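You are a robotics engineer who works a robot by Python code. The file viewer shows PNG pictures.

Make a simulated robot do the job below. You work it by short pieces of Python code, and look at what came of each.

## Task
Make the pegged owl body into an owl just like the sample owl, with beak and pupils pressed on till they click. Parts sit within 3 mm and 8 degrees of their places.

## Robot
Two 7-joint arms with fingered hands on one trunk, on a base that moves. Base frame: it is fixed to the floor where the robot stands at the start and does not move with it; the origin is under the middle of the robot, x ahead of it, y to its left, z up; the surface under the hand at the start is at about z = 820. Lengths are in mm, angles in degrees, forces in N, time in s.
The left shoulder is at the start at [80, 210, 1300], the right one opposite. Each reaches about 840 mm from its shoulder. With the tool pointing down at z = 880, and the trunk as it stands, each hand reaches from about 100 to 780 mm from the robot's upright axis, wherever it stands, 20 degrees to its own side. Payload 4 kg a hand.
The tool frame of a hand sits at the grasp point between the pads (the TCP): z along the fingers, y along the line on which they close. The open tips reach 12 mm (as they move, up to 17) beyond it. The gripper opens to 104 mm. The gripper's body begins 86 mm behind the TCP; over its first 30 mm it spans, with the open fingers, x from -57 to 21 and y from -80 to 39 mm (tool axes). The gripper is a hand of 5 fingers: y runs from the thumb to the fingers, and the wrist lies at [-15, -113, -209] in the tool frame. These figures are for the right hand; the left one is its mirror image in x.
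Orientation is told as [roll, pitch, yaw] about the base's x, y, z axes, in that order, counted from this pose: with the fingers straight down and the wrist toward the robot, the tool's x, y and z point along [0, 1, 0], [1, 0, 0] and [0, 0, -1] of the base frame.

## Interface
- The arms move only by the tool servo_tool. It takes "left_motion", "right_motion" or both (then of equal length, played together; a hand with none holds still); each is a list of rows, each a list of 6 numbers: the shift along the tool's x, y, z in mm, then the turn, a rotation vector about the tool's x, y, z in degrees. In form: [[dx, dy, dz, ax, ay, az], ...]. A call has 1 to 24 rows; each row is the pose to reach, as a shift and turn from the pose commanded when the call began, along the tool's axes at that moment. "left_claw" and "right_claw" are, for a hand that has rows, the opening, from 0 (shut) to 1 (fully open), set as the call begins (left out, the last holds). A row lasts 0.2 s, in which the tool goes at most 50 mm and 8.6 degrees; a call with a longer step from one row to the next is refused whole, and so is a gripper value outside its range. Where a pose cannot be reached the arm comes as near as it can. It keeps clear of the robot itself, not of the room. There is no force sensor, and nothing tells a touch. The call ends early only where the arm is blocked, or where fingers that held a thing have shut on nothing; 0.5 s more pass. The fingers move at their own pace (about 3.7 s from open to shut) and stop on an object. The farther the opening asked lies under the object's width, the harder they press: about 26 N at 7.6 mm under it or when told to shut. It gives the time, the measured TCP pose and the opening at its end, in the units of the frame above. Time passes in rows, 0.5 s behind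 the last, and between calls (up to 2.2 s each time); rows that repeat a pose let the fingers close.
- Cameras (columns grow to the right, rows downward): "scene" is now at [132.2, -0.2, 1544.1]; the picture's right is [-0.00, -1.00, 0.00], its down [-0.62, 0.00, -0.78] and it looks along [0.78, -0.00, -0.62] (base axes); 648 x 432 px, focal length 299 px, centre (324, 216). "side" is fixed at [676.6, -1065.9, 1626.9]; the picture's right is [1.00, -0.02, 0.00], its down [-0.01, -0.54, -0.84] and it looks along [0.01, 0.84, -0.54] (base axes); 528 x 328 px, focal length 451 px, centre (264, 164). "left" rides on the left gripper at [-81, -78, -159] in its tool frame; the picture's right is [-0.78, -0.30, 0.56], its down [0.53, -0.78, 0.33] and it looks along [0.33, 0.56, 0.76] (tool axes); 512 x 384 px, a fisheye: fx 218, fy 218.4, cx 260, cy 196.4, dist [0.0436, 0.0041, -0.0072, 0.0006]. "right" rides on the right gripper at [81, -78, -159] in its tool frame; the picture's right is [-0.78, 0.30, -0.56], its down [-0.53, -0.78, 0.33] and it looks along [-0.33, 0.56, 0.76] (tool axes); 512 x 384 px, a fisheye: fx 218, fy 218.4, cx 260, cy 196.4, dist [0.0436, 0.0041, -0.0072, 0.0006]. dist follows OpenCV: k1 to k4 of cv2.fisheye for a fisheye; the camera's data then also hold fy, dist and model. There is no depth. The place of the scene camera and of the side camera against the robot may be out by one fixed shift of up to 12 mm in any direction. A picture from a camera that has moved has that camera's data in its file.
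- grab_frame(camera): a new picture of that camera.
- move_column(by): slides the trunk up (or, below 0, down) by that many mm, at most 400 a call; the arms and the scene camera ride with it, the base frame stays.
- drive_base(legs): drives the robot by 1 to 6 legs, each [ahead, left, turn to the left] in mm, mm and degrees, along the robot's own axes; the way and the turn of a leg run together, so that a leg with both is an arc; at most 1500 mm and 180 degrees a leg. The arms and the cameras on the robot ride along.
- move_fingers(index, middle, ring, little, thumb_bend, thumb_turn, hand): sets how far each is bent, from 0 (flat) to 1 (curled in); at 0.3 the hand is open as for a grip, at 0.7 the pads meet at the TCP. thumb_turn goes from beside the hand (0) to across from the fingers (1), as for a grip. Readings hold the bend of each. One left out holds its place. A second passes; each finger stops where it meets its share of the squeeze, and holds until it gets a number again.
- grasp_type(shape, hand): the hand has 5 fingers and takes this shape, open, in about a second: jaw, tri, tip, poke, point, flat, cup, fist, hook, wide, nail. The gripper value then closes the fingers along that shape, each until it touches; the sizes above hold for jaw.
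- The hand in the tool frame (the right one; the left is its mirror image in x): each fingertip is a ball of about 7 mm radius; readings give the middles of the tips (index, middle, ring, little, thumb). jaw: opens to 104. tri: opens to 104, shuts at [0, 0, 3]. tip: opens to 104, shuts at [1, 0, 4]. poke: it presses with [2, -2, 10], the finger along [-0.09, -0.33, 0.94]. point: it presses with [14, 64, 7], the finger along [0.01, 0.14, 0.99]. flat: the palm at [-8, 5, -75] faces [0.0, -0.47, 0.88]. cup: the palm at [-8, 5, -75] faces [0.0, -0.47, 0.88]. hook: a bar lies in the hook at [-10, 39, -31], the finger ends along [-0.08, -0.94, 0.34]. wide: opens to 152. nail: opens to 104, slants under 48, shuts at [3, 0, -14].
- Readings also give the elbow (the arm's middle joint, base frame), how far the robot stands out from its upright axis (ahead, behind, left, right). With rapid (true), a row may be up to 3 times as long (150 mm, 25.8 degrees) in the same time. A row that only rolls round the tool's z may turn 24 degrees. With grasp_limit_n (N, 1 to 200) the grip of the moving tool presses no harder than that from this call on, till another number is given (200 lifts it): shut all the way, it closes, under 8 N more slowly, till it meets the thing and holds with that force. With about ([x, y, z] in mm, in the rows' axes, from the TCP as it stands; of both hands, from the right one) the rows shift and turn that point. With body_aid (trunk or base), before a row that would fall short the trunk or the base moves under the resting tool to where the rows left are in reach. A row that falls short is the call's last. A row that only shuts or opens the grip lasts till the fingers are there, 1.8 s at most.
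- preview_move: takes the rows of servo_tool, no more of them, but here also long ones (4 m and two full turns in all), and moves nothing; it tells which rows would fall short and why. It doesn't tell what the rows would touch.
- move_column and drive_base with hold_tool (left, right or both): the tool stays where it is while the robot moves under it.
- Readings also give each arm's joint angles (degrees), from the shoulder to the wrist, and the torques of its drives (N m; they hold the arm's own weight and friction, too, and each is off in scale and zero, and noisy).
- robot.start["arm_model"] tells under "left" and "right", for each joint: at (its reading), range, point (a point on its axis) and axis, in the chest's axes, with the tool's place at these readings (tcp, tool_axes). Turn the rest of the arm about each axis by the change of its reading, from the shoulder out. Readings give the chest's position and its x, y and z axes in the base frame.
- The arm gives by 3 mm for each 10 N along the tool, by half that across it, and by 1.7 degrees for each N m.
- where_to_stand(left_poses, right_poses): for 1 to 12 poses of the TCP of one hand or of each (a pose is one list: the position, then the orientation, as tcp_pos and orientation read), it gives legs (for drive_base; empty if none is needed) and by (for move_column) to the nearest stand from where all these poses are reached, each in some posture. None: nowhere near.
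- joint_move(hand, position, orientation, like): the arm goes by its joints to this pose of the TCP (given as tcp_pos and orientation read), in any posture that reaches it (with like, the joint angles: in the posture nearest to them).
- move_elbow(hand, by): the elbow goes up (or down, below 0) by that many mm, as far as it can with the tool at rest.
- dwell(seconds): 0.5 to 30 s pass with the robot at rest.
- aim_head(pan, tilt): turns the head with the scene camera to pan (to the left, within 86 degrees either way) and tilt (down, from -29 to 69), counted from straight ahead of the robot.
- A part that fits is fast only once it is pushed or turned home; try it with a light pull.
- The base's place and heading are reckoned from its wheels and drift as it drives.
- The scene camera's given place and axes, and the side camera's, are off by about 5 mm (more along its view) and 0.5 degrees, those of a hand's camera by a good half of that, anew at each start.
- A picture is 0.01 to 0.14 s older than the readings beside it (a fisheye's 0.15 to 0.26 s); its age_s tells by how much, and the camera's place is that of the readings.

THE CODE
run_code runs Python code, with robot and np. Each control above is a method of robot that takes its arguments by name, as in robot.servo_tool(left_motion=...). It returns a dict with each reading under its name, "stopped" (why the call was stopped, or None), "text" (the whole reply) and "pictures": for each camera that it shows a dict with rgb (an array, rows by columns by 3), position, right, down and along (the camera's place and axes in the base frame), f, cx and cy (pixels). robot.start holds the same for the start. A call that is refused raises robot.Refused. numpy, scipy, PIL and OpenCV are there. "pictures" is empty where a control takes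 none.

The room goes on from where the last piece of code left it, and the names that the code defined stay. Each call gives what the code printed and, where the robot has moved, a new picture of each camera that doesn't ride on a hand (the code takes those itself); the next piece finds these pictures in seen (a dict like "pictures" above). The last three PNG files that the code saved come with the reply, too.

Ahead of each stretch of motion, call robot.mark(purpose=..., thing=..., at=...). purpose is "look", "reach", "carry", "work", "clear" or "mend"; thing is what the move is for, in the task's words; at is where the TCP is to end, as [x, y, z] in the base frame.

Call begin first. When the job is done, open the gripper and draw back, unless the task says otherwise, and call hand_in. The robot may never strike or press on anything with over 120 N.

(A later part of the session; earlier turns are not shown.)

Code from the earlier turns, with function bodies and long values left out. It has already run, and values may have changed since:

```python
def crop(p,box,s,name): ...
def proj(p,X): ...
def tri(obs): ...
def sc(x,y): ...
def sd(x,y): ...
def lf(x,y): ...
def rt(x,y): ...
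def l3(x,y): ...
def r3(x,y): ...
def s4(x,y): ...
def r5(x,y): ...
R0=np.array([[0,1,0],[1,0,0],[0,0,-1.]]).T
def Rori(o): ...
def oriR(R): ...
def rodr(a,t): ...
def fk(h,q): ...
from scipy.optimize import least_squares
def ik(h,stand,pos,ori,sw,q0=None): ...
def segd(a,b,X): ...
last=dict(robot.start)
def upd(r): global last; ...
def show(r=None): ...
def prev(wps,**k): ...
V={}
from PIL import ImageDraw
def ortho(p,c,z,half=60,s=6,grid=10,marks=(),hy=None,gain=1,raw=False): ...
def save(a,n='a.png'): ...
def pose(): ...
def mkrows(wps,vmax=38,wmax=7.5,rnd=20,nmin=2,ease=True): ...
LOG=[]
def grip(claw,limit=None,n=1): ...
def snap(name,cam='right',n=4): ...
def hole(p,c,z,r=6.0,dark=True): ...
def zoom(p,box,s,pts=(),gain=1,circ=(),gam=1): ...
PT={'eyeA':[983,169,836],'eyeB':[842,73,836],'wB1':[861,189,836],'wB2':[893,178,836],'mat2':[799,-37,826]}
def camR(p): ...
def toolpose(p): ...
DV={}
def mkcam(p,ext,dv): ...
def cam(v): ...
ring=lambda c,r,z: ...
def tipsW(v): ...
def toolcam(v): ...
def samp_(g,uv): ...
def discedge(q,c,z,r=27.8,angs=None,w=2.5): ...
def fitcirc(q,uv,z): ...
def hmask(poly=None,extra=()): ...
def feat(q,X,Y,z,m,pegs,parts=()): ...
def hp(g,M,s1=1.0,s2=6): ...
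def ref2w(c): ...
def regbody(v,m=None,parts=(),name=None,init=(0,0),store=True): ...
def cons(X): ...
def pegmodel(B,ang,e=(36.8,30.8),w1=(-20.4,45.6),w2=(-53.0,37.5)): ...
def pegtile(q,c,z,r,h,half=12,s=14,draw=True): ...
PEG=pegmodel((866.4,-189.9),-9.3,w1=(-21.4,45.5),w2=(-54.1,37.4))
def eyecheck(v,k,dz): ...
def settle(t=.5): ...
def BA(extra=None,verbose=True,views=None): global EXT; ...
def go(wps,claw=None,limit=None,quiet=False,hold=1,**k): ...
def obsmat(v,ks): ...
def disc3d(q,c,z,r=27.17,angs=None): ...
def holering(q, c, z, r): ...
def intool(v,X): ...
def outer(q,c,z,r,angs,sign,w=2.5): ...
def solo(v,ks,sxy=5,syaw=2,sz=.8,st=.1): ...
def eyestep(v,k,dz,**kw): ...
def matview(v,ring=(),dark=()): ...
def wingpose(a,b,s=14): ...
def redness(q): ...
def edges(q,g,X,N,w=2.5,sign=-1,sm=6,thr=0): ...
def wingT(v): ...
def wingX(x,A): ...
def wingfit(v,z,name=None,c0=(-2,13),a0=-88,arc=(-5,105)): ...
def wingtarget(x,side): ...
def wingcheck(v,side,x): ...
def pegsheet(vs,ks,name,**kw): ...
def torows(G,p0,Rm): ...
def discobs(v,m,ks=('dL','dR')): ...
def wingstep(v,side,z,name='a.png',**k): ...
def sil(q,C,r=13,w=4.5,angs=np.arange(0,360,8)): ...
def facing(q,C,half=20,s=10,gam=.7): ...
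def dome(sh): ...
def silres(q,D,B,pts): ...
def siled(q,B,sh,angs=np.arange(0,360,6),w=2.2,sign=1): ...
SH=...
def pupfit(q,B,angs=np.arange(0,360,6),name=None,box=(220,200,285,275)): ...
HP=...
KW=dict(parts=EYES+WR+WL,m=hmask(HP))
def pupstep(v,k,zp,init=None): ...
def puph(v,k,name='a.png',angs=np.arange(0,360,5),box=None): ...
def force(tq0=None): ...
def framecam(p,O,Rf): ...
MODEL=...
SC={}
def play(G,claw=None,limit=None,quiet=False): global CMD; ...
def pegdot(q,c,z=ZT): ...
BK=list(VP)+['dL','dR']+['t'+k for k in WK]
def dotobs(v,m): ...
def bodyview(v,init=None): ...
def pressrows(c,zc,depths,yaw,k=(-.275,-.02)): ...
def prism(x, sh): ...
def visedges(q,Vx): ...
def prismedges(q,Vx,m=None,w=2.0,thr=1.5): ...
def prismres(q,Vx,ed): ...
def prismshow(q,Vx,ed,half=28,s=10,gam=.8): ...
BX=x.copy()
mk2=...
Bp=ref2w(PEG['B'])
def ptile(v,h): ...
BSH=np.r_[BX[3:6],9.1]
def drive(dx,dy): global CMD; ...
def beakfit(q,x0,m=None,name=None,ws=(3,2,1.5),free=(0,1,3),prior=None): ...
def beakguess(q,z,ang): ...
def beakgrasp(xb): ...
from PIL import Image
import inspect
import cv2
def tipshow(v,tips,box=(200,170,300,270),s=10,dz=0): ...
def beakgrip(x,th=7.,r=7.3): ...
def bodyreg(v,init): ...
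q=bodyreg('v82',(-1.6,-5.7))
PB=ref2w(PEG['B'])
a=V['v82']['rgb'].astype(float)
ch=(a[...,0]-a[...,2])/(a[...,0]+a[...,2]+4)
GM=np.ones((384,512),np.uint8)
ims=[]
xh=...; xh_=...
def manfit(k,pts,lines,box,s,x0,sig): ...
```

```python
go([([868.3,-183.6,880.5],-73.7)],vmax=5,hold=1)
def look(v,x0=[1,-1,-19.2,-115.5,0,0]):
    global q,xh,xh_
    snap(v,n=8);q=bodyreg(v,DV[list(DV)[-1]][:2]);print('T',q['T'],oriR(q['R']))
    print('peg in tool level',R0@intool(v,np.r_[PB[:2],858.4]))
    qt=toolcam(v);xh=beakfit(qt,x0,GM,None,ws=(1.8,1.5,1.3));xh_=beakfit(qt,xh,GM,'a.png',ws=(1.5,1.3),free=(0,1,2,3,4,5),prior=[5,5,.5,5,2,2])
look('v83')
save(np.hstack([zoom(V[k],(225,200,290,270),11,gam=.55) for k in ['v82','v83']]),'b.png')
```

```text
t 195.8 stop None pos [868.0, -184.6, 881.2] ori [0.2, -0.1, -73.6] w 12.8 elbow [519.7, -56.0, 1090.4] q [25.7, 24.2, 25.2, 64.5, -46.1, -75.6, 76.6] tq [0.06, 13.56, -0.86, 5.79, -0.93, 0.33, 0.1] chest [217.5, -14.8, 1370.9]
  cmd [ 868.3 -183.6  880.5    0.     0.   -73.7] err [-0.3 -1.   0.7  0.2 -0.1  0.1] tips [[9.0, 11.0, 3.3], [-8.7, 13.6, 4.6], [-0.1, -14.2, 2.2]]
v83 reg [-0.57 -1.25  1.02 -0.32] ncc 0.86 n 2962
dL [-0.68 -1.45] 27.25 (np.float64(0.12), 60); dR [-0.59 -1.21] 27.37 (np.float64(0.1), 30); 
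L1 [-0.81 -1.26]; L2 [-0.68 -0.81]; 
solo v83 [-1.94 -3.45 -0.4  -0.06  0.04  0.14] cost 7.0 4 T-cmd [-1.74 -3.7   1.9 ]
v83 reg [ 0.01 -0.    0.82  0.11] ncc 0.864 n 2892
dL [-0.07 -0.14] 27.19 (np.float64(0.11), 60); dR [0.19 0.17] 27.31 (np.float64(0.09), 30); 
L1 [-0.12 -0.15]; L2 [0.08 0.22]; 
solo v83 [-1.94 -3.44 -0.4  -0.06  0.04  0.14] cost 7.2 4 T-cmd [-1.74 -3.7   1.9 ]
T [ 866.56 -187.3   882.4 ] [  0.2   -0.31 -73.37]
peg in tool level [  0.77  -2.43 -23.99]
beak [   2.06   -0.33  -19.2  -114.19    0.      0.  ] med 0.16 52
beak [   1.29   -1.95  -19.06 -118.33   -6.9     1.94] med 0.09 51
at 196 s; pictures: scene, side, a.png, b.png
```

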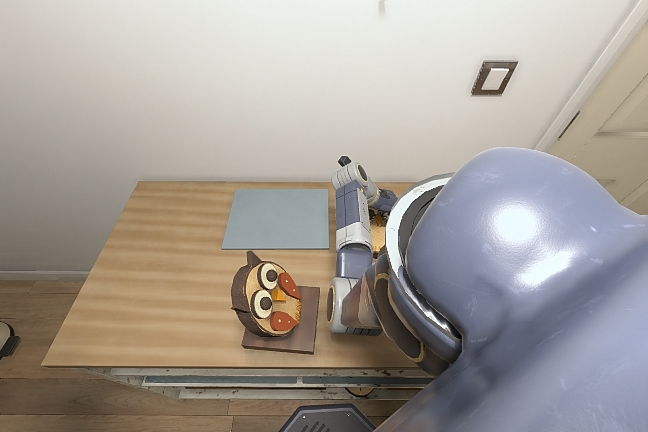

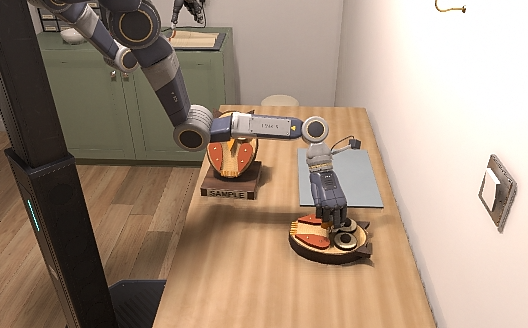

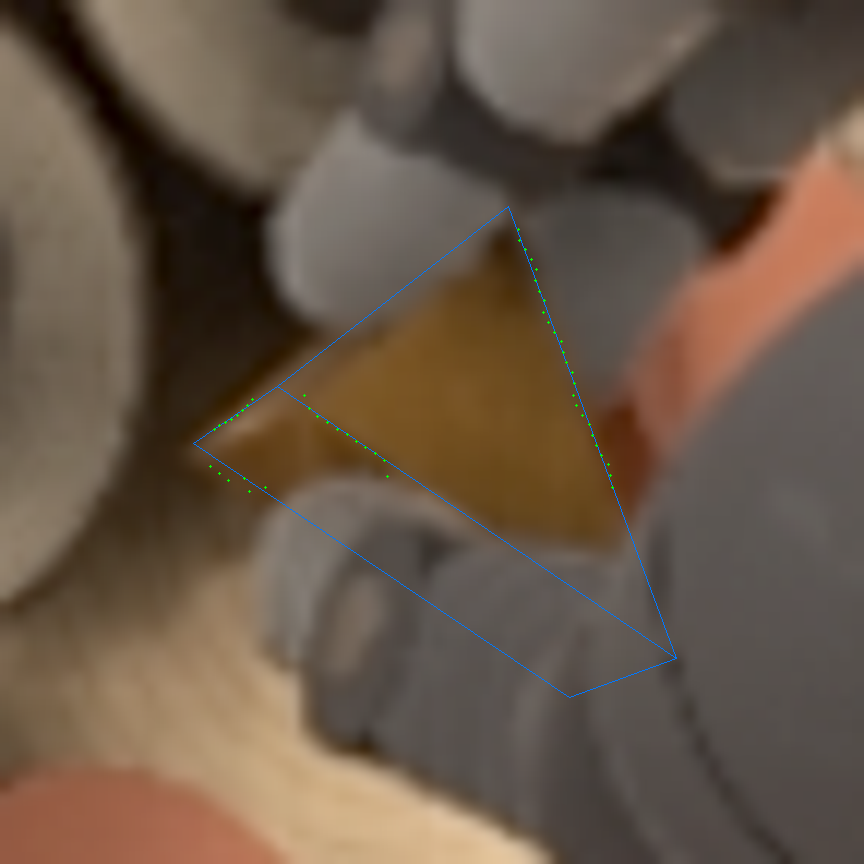

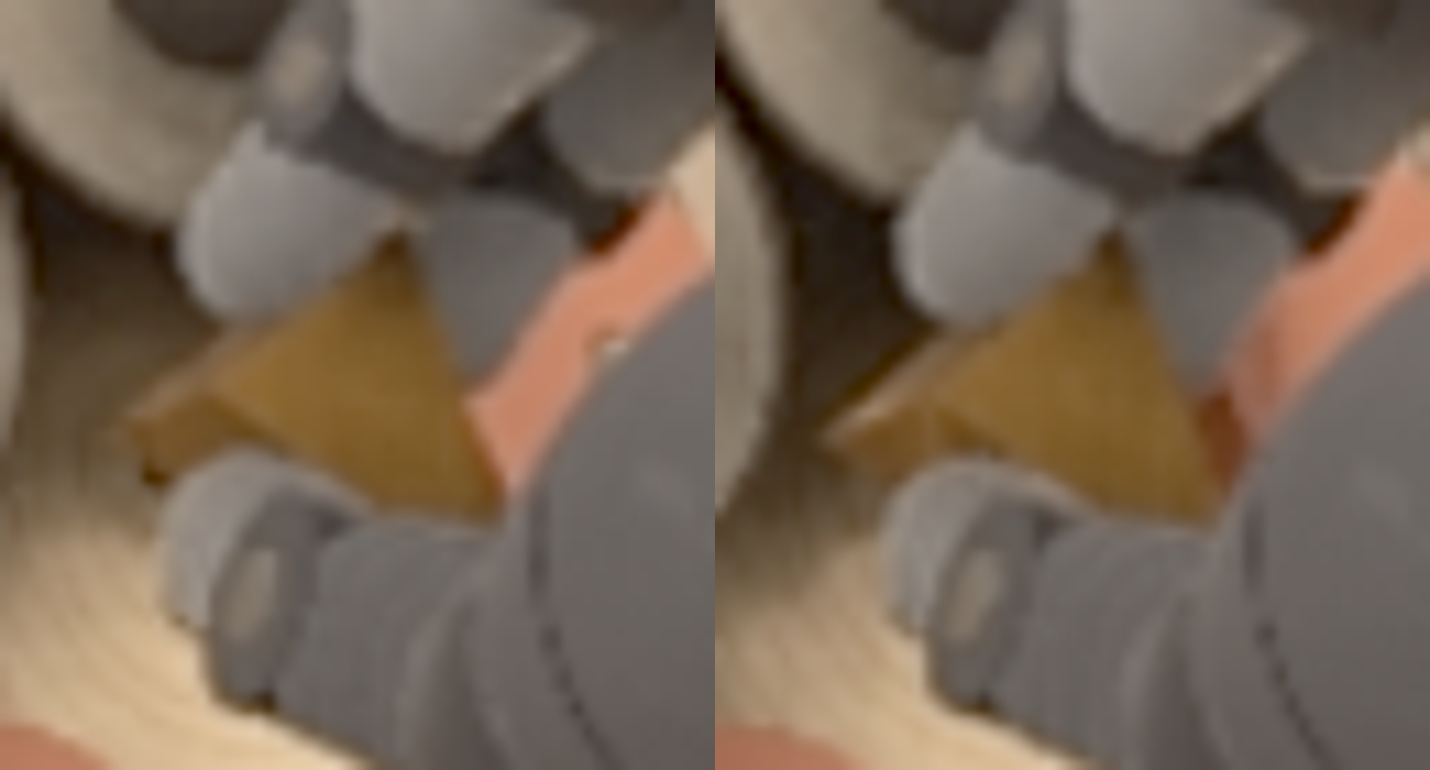

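```python
go([([867.3,-183.8,877.0],-73.7)],vmax=3,hold=1)
look('v84')
save(np.hstack([zoom(V[k],(225,200,290,270),11,gam=.55) for k in ['v83','v84']]),'b.png')
```

```text
t 196.7 stop None pos [867.5, -184.4, 878.2] ori [0.2, -0.1, -73.6] w 12.8 elbow [516.6, -61.4, 1091.4] q [25.9, 24.3, 25.2, 63.7, -46.2, -74.9, 77.0] tq [0.17, 14.74, -0.98, 5.41, -1.07, 0.29, 0.1] chest [217.5, -14.8, 1370.9]
  cmd [ 867.3 -183.8  877.     0.     0.   -73.7] err [ 0.2 -0.6  1.2  0.2 -0.1  0.1] tips [[9.0, 11.0, 3.3], [-8.7, 13.6, 4.6], [-0.1, -14.2, 2.2]]
v84 reg [ 0.92  0.29  1.   -0.29] ncc 0.852 n 2800
dL [0.84 0.09] 27.34 (np.float64(0.1), 60); dR [1.05 0.39] 27.17 (np.float64(0.12), 30); 
L1 [0.72 0.38]; L2 [0.65 0.75]; 
solo v84 [-2.87 -4.03 -0.5  -0.09  0.03  0.1 ] cost 7.8 4 T-cmd [-1.61 -3.96  0.79]
v84 reg [ 0.12 -0.05  0.68 -0.46] ncc 0.864 n 2828
dL [-0.08 -0.22] 27.26 (np.float64(0.09), 60); dR [0.23 0.2 ] 27.14 (np.float64(0.09), 30); 
L1 [-0.07 -0.09]; L2 [-0.04  0.22]; 
solo v84 [-2.86 -4.03 -0.49 -0.09  0.02  0.11] cost 7.6 4 T-cmd [-1.6  -3.95  0.8 ]
T [ 865.7  -187.75  877.8 ] [  0.14  -0.35 -73.5 ]
peg in tool level [  0.61  -1.44 -19.41]
beak [   1.82   -0.41  -19.2  -115.22    0.      0.  ] med 0.18 51
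beak [  -1.73    0.19  -15.17 -119.88   -4.98    4.61] med 0.11 51
at 197 s; pictures: scene, side, a.png, b.png
```

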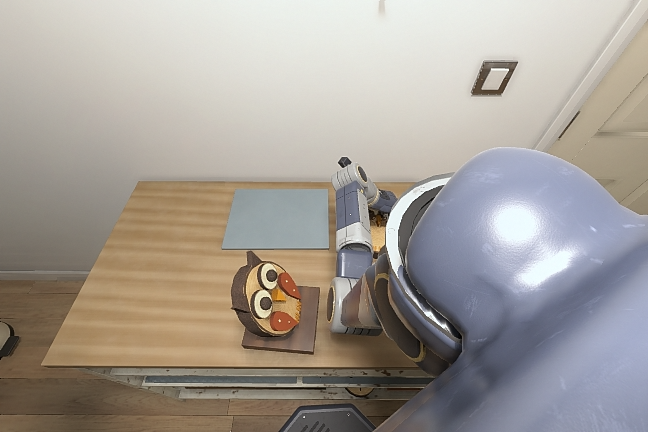

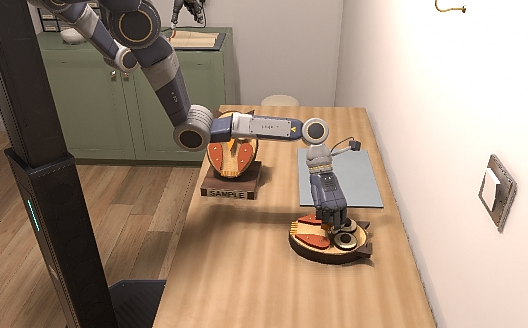

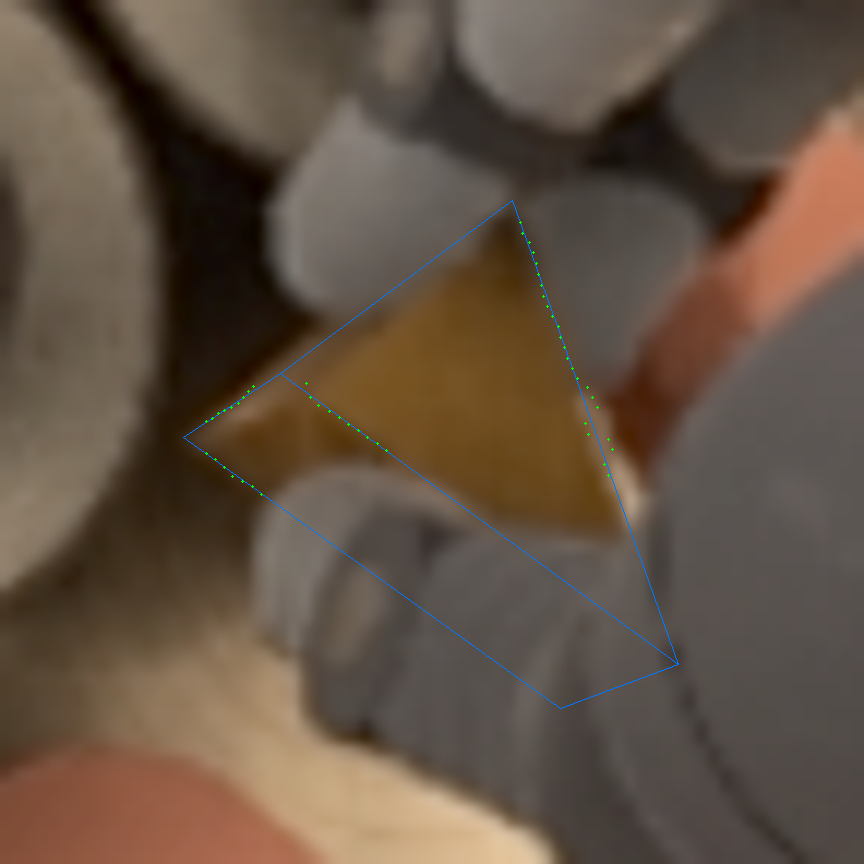

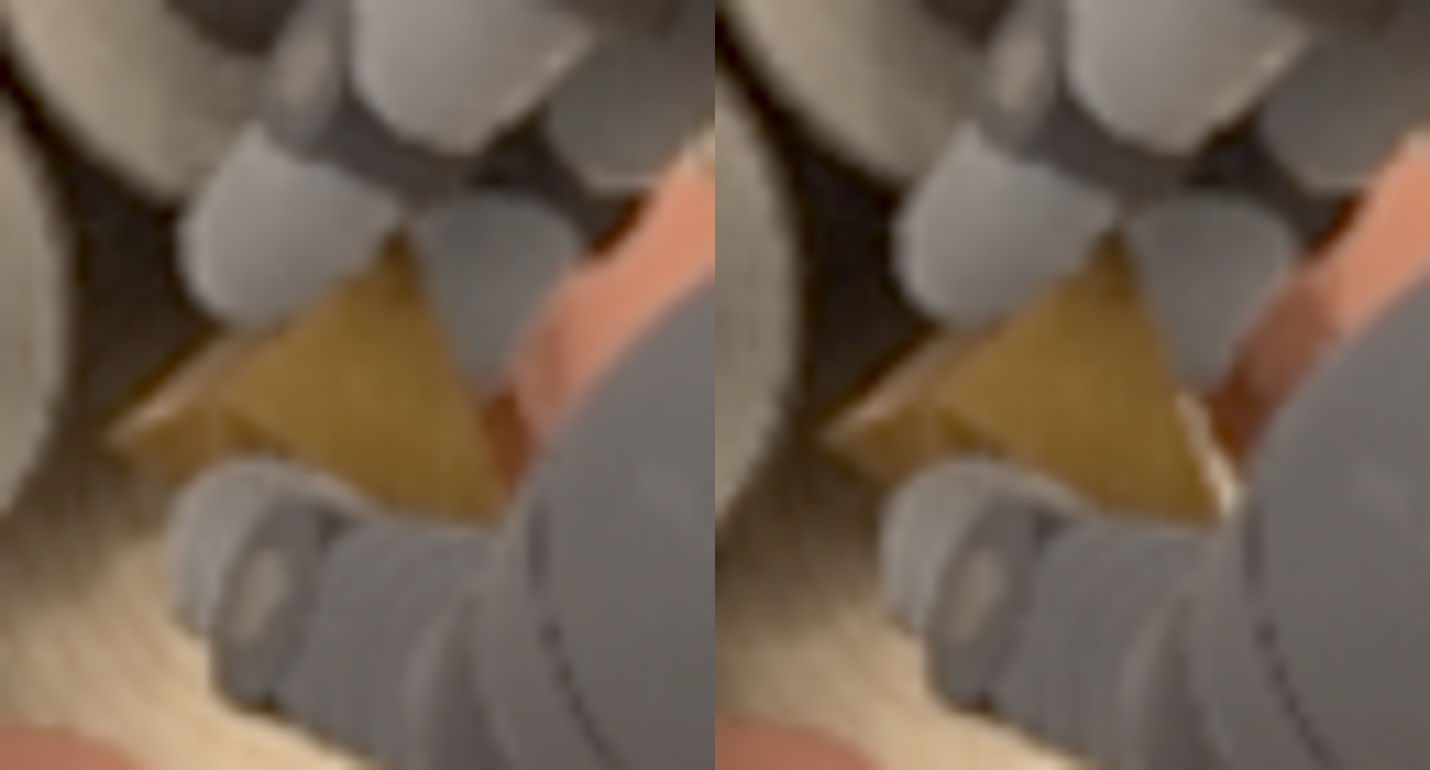

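```python
go([([867.4,-183.7,872.2],-73.7)],vmax=2.5,hold=1)
snap('v85',n=8);q=bodyreg('v85',DV['v84'][:2]);print('T',q['T'],oriR(q['R']),R0@intool('v85',np.r_[PB[:2],858.4]))
save(np.hstack([zoom(V[k],(225,200,290,270),11,gam=.55) for k in ['v84','v85']]),'b.png')
```

```text
t 197.9 stop None pos [866.7, -183.8, 876.5] ori [0.2, -0.4, -73.6] w 11.7 elbow [516.6, -61.4, 1091.4] q [25.8, 24.3, 25.1, 63.2, -46.4, -74.6, 77.6] tq [0.26, 12.3, -0.62, 4.11, -0.28, 0.04, 0.03] chest [215.8, -12.1, 1371.7]
  cmd [ 867.4 -183.7  872.2    0.     0.   -73.7] err [-0.7 -0.1  4.3  0.2 -0.4  0.1] tips [[8.6, 10.5, 3.8], [-8.7, 13.6, 4.6], [-1.1, -15.4, 2.5]]
v85 reg [ 0.04  0.86 -0.43 -1.26] ncc 0.783 n 2712
dL [-1.16  0.84] 27.35 (np.float64(0.12), 60); dR [-0.96  1.02] 27.24 (np.float64(0.14), 29); 
L1 [-1.33  1.15]; L2 [-1.23  1.38]; 
solo v85 [-1.77 -5.31 -0.44 -0.05  0.06  0.07] cost 5.8 4 T-cmd [-1.88 -2.83  3.61]
v85 reg [ 0.18 -0.06  0.73 -0.37] ncc 0.866 n 2747
dL [-0.06 -0.2 ] 27.28 (np.float64(0.12), 60); dR [0.13 0.08] 27.25 (np.float64(0.17), 29); 
L1 [-0.12 -0.02]; L2 [0.05 0.16]; 
solo v85 [-1.74 -5.3  -0.42 -0.05  0.05  0.1 ] cost 4.6 4 T-cmd [-1.84 -2.81  3.63]
T [ 865.56 -186.51  875.83] [  0.3   -0.44 -73.46] [  1.81  -1.7  -17.44]
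at 198 s; pictures: scene, side, b.png
```

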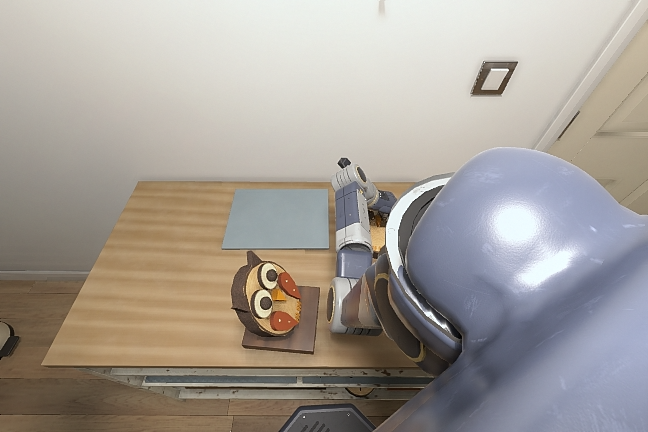

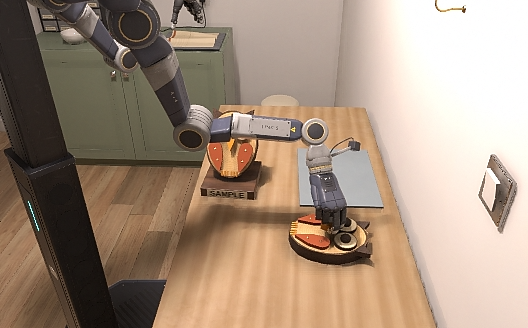

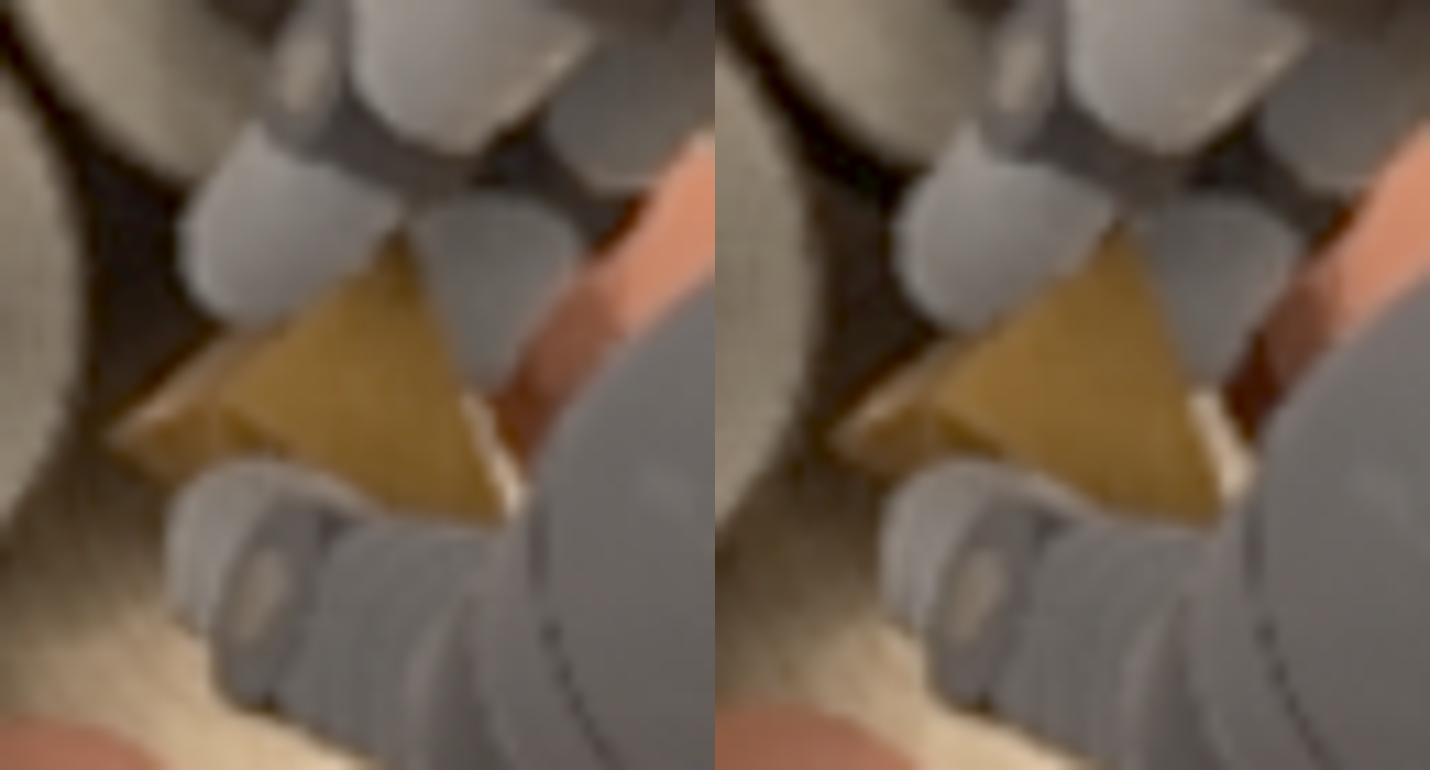

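```python
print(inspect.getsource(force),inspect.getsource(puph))
tq0=np.mean([LOG[-3][2]['right_joint torques'],LOG[-4][2]['right_joint torques']],0);print(tq0,force(tq0))
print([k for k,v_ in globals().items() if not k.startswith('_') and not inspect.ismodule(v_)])
def shift(a,b,box):
    A=V[a]['rgb'].astype(float);B=V[b]['rgb'].astype(float);U=np.stack(np.meshgrid(np.arange(box[0],box[2]),np.arange(box[1],box[3])),-1).astype(float)
    f=lambda d:np.concatenate([(samp_(B[...,c],U+d[:2])*(1+d[2])-samp_(A[...,c],U)).ravel() for c in range(3)])
    return least_squares(f,[0.1,0.1,0],diff_step=1e-2).x
for n,b in dict(Bbot=(233,235,240,243),Btop=(241,232,250,240),A=(257,218,266,228),index=(240,215,250,230),middle=(268,215,278,224),thumb=(239,241,256,258)).items(): print(n,shift('v84','v85',b),shift('v82','v84',b),shift('v78','v84',b))
save(np.hstack([zoom(V[k],(230,212,274,256),16,gam=.5) for k in ['v84','v85']]),'a.png')
snap('sd85','side',12);save(zoom(V['sd85'],(305,205,365,255),16,gam=.7),'b.png')
```

```text
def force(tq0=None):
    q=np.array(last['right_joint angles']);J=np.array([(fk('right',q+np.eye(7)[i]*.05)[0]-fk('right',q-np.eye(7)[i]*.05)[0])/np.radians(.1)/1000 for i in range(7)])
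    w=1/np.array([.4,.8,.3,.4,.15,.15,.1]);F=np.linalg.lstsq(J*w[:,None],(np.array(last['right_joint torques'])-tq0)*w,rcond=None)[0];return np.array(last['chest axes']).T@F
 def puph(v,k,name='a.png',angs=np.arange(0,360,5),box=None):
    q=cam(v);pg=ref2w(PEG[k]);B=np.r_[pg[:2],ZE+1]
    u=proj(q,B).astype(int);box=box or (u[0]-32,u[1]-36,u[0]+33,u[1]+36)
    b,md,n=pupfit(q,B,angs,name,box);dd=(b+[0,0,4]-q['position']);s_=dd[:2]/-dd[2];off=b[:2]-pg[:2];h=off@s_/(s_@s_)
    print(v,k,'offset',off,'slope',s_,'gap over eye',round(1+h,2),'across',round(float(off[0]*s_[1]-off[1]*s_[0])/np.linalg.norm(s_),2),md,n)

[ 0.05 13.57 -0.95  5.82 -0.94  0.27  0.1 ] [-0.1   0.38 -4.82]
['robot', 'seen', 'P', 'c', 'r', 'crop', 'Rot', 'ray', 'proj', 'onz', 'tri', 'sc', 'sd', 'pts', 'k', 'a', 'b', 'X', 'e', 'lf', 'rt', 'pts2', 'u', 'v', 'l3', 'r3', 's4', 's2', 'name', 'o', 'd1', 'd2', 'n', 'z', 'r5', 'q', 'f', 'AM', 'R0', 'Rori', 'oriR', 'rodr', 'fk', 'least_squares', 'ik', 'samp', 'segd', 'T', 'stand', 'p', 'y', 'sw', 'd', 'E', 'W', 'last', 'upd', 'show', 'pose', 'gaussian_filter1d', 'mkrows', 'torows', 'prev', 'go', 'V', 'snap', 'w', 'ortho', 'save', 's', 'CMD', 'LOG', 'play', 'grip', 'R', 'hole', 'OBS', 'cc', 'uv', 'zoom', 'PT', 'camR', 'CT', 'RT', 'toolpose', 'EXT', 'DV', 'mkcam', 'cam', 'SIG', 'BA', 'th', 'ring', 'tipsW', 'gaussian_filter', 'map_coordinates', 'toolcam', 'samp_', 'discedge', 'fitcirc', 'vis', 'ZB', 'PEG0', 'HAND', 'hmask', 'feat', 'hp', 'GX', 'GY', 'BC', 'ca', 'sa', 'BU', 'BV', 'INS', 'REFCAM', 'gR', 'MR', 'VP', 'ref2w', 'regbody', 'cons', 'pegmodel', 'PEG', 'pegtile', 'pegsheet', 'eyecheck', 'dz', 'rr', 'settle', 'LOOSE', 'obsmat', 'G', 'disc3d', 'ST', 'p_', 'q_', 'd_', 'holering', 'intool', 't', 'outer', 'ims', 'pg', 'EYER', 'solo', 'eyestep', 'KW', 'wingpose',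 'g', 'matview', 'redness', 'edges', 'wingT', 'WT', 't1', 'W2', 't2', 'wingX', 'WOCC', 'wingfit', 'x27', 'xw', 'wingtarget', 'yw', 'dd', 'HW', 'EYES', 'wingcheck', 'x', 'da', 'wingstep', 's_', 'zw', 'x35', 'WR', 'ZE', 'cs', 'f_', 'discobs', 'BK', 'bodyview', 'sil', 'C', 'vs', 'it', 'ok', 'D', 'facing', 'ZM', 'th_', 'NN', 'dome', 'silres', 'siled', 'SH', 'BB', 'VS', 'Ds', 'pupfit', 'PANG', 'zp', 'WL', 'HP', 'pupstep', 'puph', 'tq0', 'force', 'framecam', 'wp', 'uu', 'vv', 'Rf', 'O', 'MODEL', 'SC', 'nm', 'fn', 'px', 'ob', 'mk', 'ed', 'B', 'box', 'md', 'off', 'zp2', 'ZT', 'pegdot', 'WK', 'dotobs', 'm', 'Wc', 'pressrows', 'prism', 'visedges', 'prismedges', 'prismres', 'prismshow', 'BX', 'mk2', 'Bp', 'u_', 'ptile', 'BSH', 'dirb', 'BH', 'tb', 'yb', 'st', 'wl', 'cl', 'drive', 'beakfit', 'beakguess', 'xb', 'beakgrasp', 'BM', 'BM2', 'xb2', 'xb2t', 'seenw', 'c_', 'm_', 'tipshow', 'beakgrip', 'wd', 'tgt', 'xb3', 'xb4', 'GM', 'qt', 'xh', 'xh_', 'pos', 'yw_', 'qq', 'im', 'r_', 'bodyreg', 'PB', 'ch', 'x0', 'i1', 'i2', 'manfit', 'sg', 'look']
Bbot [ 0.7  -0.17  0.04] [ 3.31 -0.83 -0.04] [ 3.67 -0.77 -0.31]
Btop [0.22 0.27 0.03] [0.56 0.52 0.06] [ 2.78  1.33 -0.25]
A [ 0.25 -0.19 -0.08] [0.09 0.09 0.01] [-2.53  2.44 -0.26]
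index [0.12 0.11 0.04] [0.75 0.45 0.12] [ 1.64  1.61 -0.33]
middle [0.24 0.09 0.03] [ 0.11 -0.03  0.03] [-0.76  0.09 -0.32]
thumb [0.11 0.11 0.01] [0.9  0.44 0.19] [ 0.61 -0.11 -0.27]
at 198 s; pictures: a.png, b.png
```

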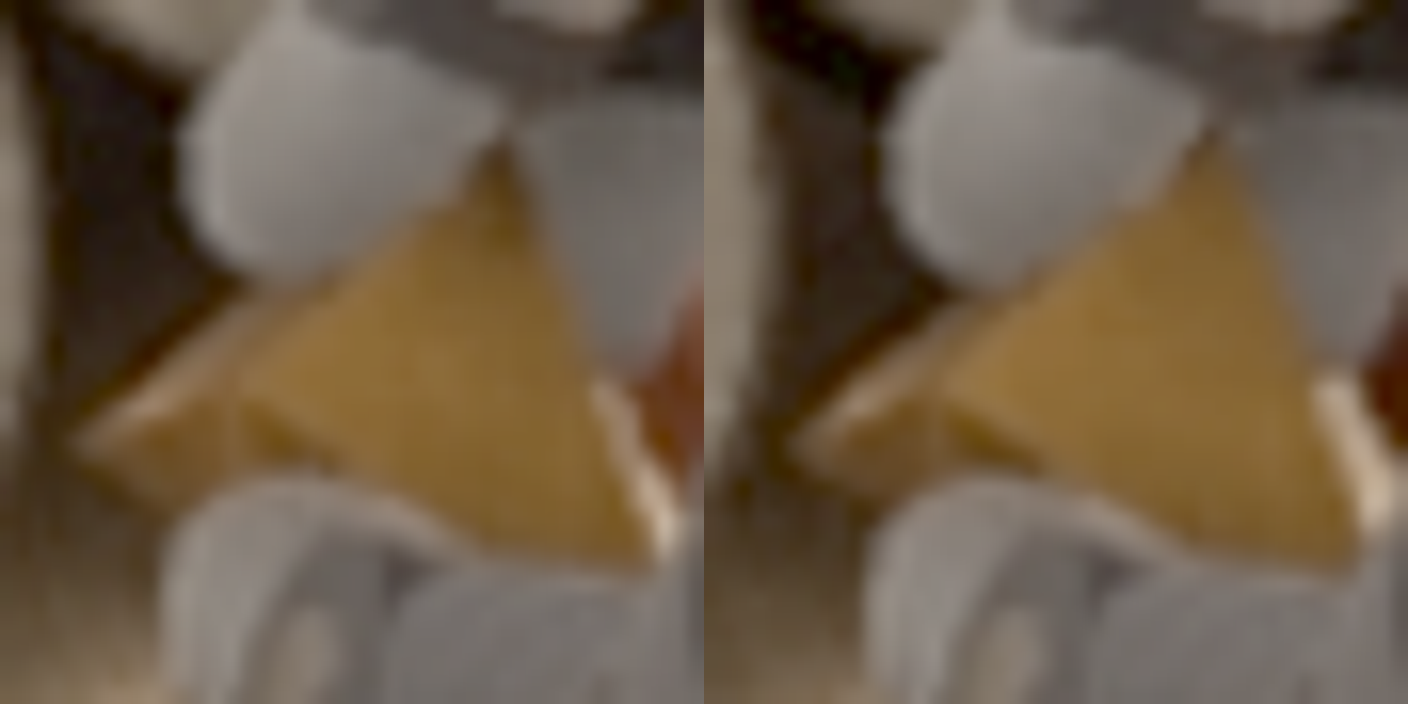

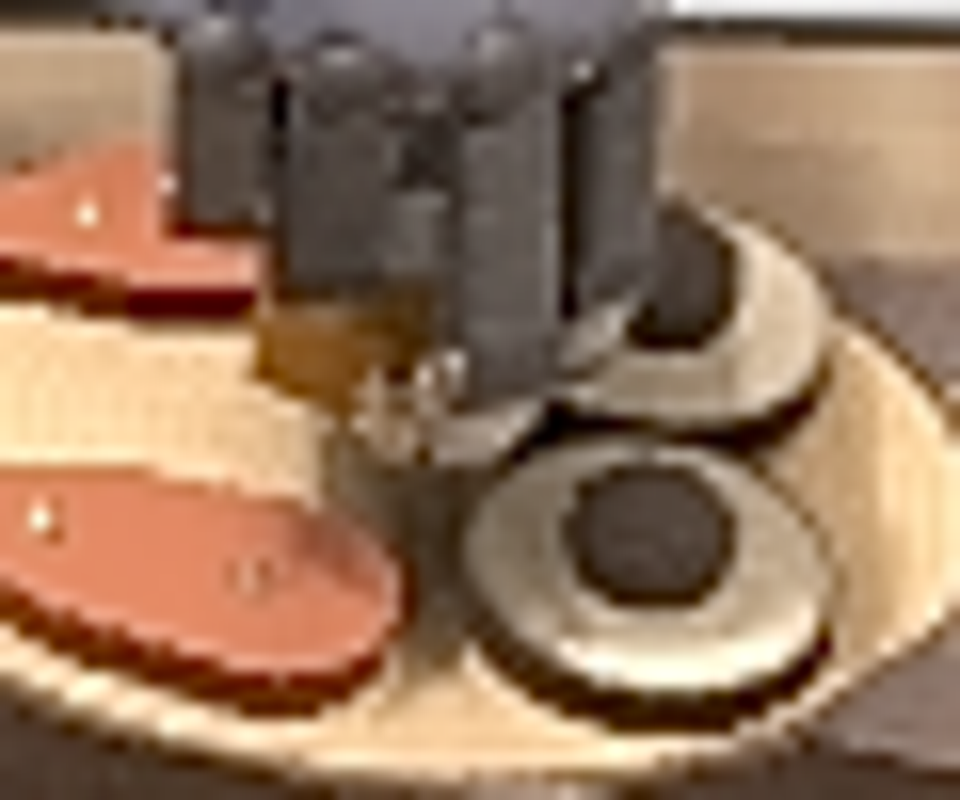

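```python
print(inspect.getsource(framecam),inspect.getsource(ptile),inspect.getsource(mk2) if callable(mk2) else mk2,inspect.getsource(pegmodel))
print(MODEL,BX,Bp,list(SC) if isinstance(SC,dict) else type(SC),PEG,SH)
for k in SC: print(k,SC[k]['position'],SC[k]['f'],SC[k]['rgb'].shape)
for v,k in (('v47','ER'),('v52','ER'),('v66','EL'),('v68','EL'),('v84','EL'),('v82','ER')):
    try: puph(v,k,'t.png')
    except Exception as e_: print(v,repr(e_))
```

```text
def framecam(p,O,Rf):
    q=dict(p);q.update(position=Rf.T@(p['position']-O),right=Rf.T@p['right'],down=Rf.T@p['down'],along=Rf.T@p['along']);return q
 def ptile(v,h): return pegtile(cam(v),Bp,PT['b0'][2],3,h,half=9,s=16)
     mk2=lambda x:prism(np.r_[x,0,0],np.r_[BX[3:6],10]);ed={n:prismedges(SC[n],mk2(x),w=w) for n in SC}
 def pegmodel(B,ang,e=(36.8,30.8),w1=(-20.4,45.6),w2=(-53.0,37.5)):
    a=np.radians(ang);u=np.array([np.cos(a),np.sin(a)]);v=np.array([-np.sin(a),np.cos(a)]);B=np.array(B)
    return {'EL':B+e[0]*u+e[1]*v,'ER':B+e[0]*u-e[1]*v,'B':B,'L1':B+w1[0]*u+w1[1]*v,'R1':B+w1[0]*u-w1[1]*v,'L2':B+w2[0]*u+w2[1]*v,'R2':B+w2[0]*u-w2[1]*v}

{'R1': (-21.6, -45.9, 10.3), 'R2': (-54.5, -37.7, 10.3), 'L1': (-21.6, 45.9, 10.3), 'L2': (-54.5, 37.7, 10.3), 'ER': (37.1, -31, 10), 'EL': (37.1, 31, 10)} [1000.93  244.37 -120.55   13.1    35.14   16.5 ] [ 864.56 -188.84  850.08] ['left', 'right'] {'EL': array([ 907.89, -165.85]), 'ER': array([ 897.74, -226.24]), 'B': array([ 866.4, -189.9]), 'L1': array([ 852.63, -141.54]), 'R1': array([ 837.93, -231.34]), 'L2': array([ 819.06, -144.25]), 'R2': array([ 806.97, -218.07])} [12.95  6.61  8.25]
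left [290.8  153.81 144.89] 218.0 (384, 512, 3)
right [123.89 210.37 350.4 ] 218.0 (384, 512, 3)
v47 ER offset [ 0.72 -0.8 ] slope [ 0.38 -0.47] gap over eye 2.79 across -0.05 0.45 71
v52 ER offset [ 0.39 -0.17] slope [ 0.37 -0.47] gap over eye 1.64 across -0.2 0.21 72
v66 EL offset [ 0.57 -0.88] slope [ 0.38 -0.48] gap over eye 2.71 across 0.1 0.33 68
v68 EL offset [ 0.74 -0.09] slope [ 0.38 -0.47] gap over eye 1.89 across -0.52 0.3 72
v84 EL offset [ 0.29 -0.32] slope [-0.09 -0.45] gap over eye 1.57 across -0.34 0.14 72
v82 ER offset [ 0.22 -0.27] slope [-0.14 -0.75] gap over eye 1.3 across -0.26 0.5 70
at 198 s; pictures: t.png
```

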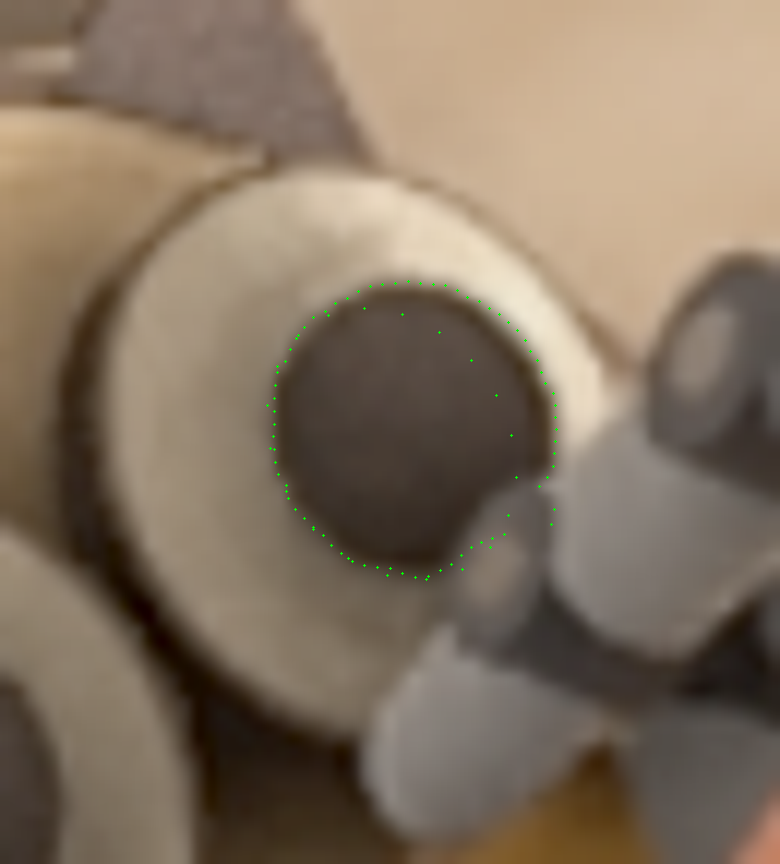

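```python
ims=[]
x=np.array([0,0,.85,180.])
for w in (2,1.5,1.2):
    ed={n:prismedges(SC[n],prism(np.r_[x,0,0],BSH),w=w) for n in SC}
    s_=least_squares(lambda x:np.concatenate([prismres(SC[n],prism(np.r_[x,0,0],BSH),ed[n]) for n in SC]),x,loss='cauchy',f_scale=.5);x=s_.x;print(x,np.sqrt(np.diag(np.linalg.inv(s_.jac.T@s_.jac)))*.5)
save(np.hstack([prismshow(SC[n],prism(np.r_[x,0,0],BSH),ed[n],half=30,s=12) for n in SC]),'a.png')
# peg B in all close views
vs=[k for k in DV if k in V and 'tcp' in V[k] and V[k]['tcp'][1]<-100 and V[k]['tcp'][2]<1000]
print(vs)
tl=[]
for k in ['v6','v9','v13','v25','v29','v32','v33','v37','v39','v43','v47','v52','v61','v66','v82']:
    if k in DV:
        t=Image.fromarray(pegtile(cam(k),PB,PT['b0'][2],3,8.3,half=9,s=16));ImageDraw.Draw(t).text((4,4),k,fill=(255,255,255));tl.append(np.array(t))
while len(tl)%5: tl.append(tl[-1]*0)
save(np.vstack([np.hstack(tl[i:i+5]) for i in range(0,len(tl),5)]),'b.png')
```

```text
[  0.18   0.09   0.86 180.72] [0.28 0.28 0.27 0.81]
[  0.17   0.26   0.99 180.8 ] [0.26 0.26 0.27 0.72]
[  0.18   0.27   1.02 180.85] [0.25 0.25 0.26 0.71]
['v6', 'v7', 'v7b', 'v8', 'v9', 'v10', 'v11', 'v12', 'v13', 'v20', 'v21', 'v22', 'v23', 'v24', 'v29', 'v30', 'v31', 'v32', 'v37', 'v38', 'v39', 'v43', 'v44', 'v45', 'v46', 'v48', 'v47', 'v49', 'v50', 'v51', 'v52', 'v53', 'v54', 'v55', 'v56', 'v61', 'v62', 'v63', 'v64', 'v65', 'v66', 'v67', 'v68', 'v69', 'v70', 'v82', 'v83', 'v84', 'v85']
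at 198 s; pictures: a.png, b.png
```

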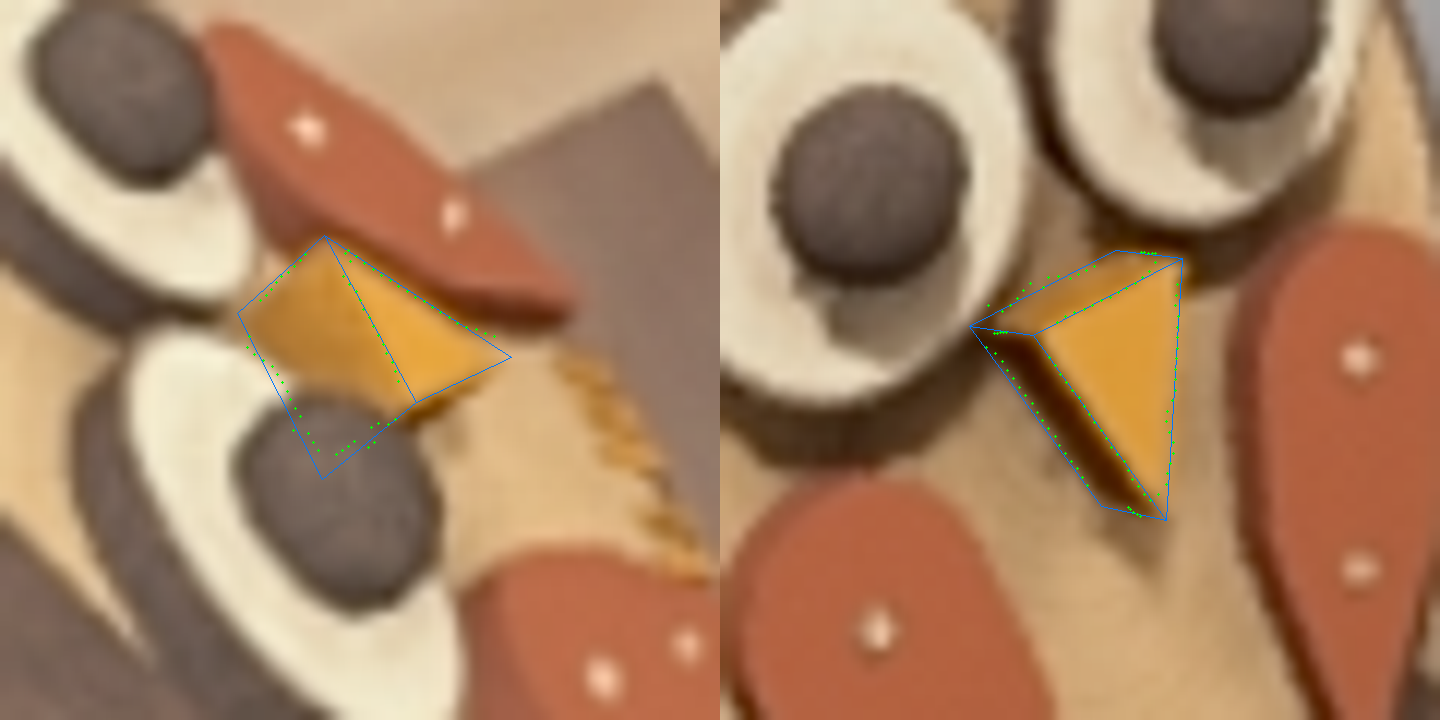

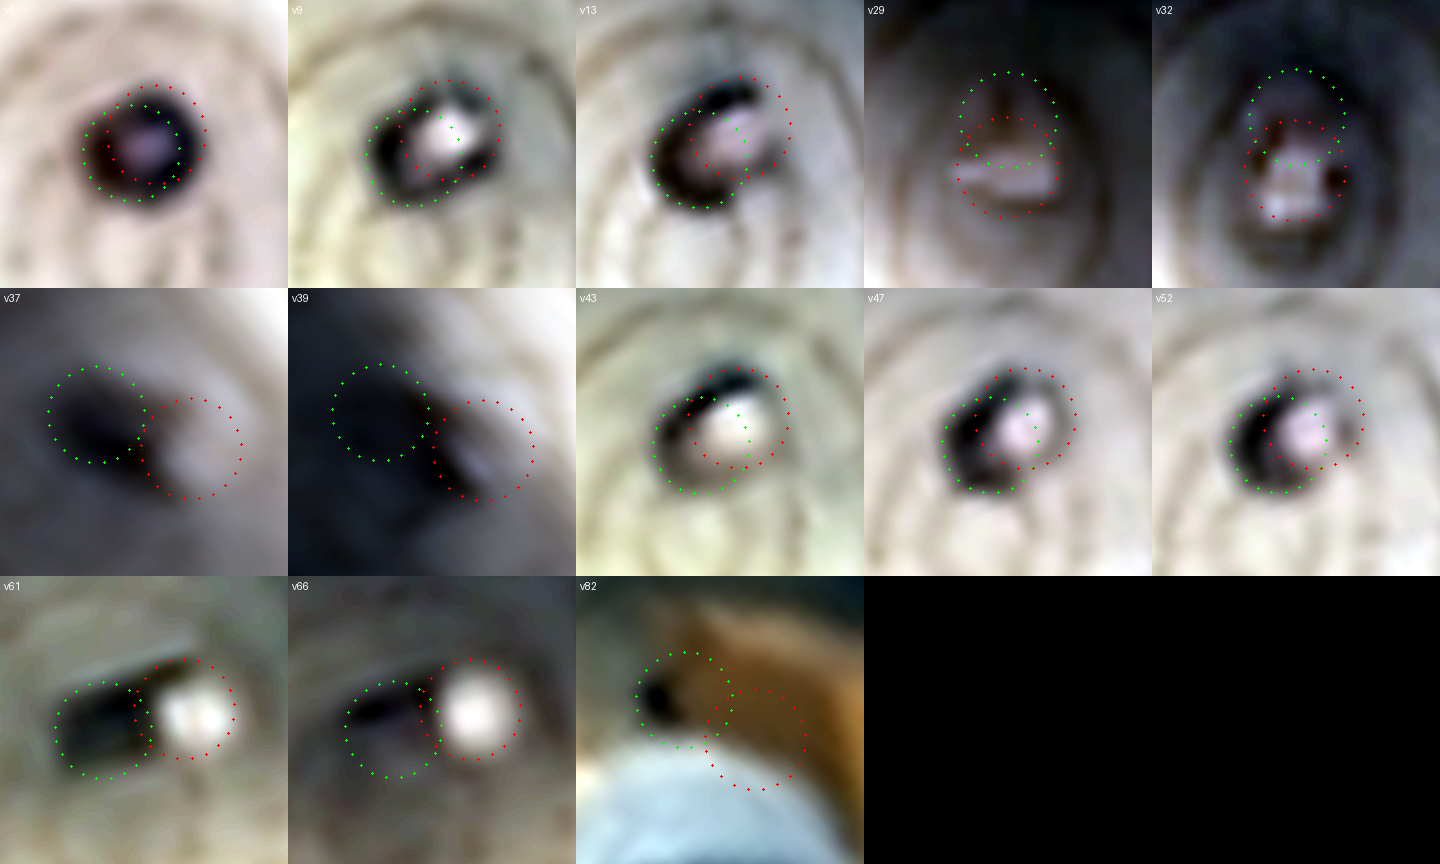

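```python
box=(230,214,274,250);s=26
def enh(k):
    a=V[k]['rgb'][box[1]:box[3],box[0]:box[2]].astype(float);a=np.clip(a/110,0,1)**.7*255
    return Image.fromarray(a.astype(np.uint8)).resize(((box[2]-box[0])*s,(box[3]-box[1])*s),Image.LANCZOS)
for k,n in (('v84','a.png'),('v85','b.png')):
    enh(k).save(n)
enh('v77').save('c.png')
```

```text
at 198 s; pictures: a.png, b.png, c.png
```

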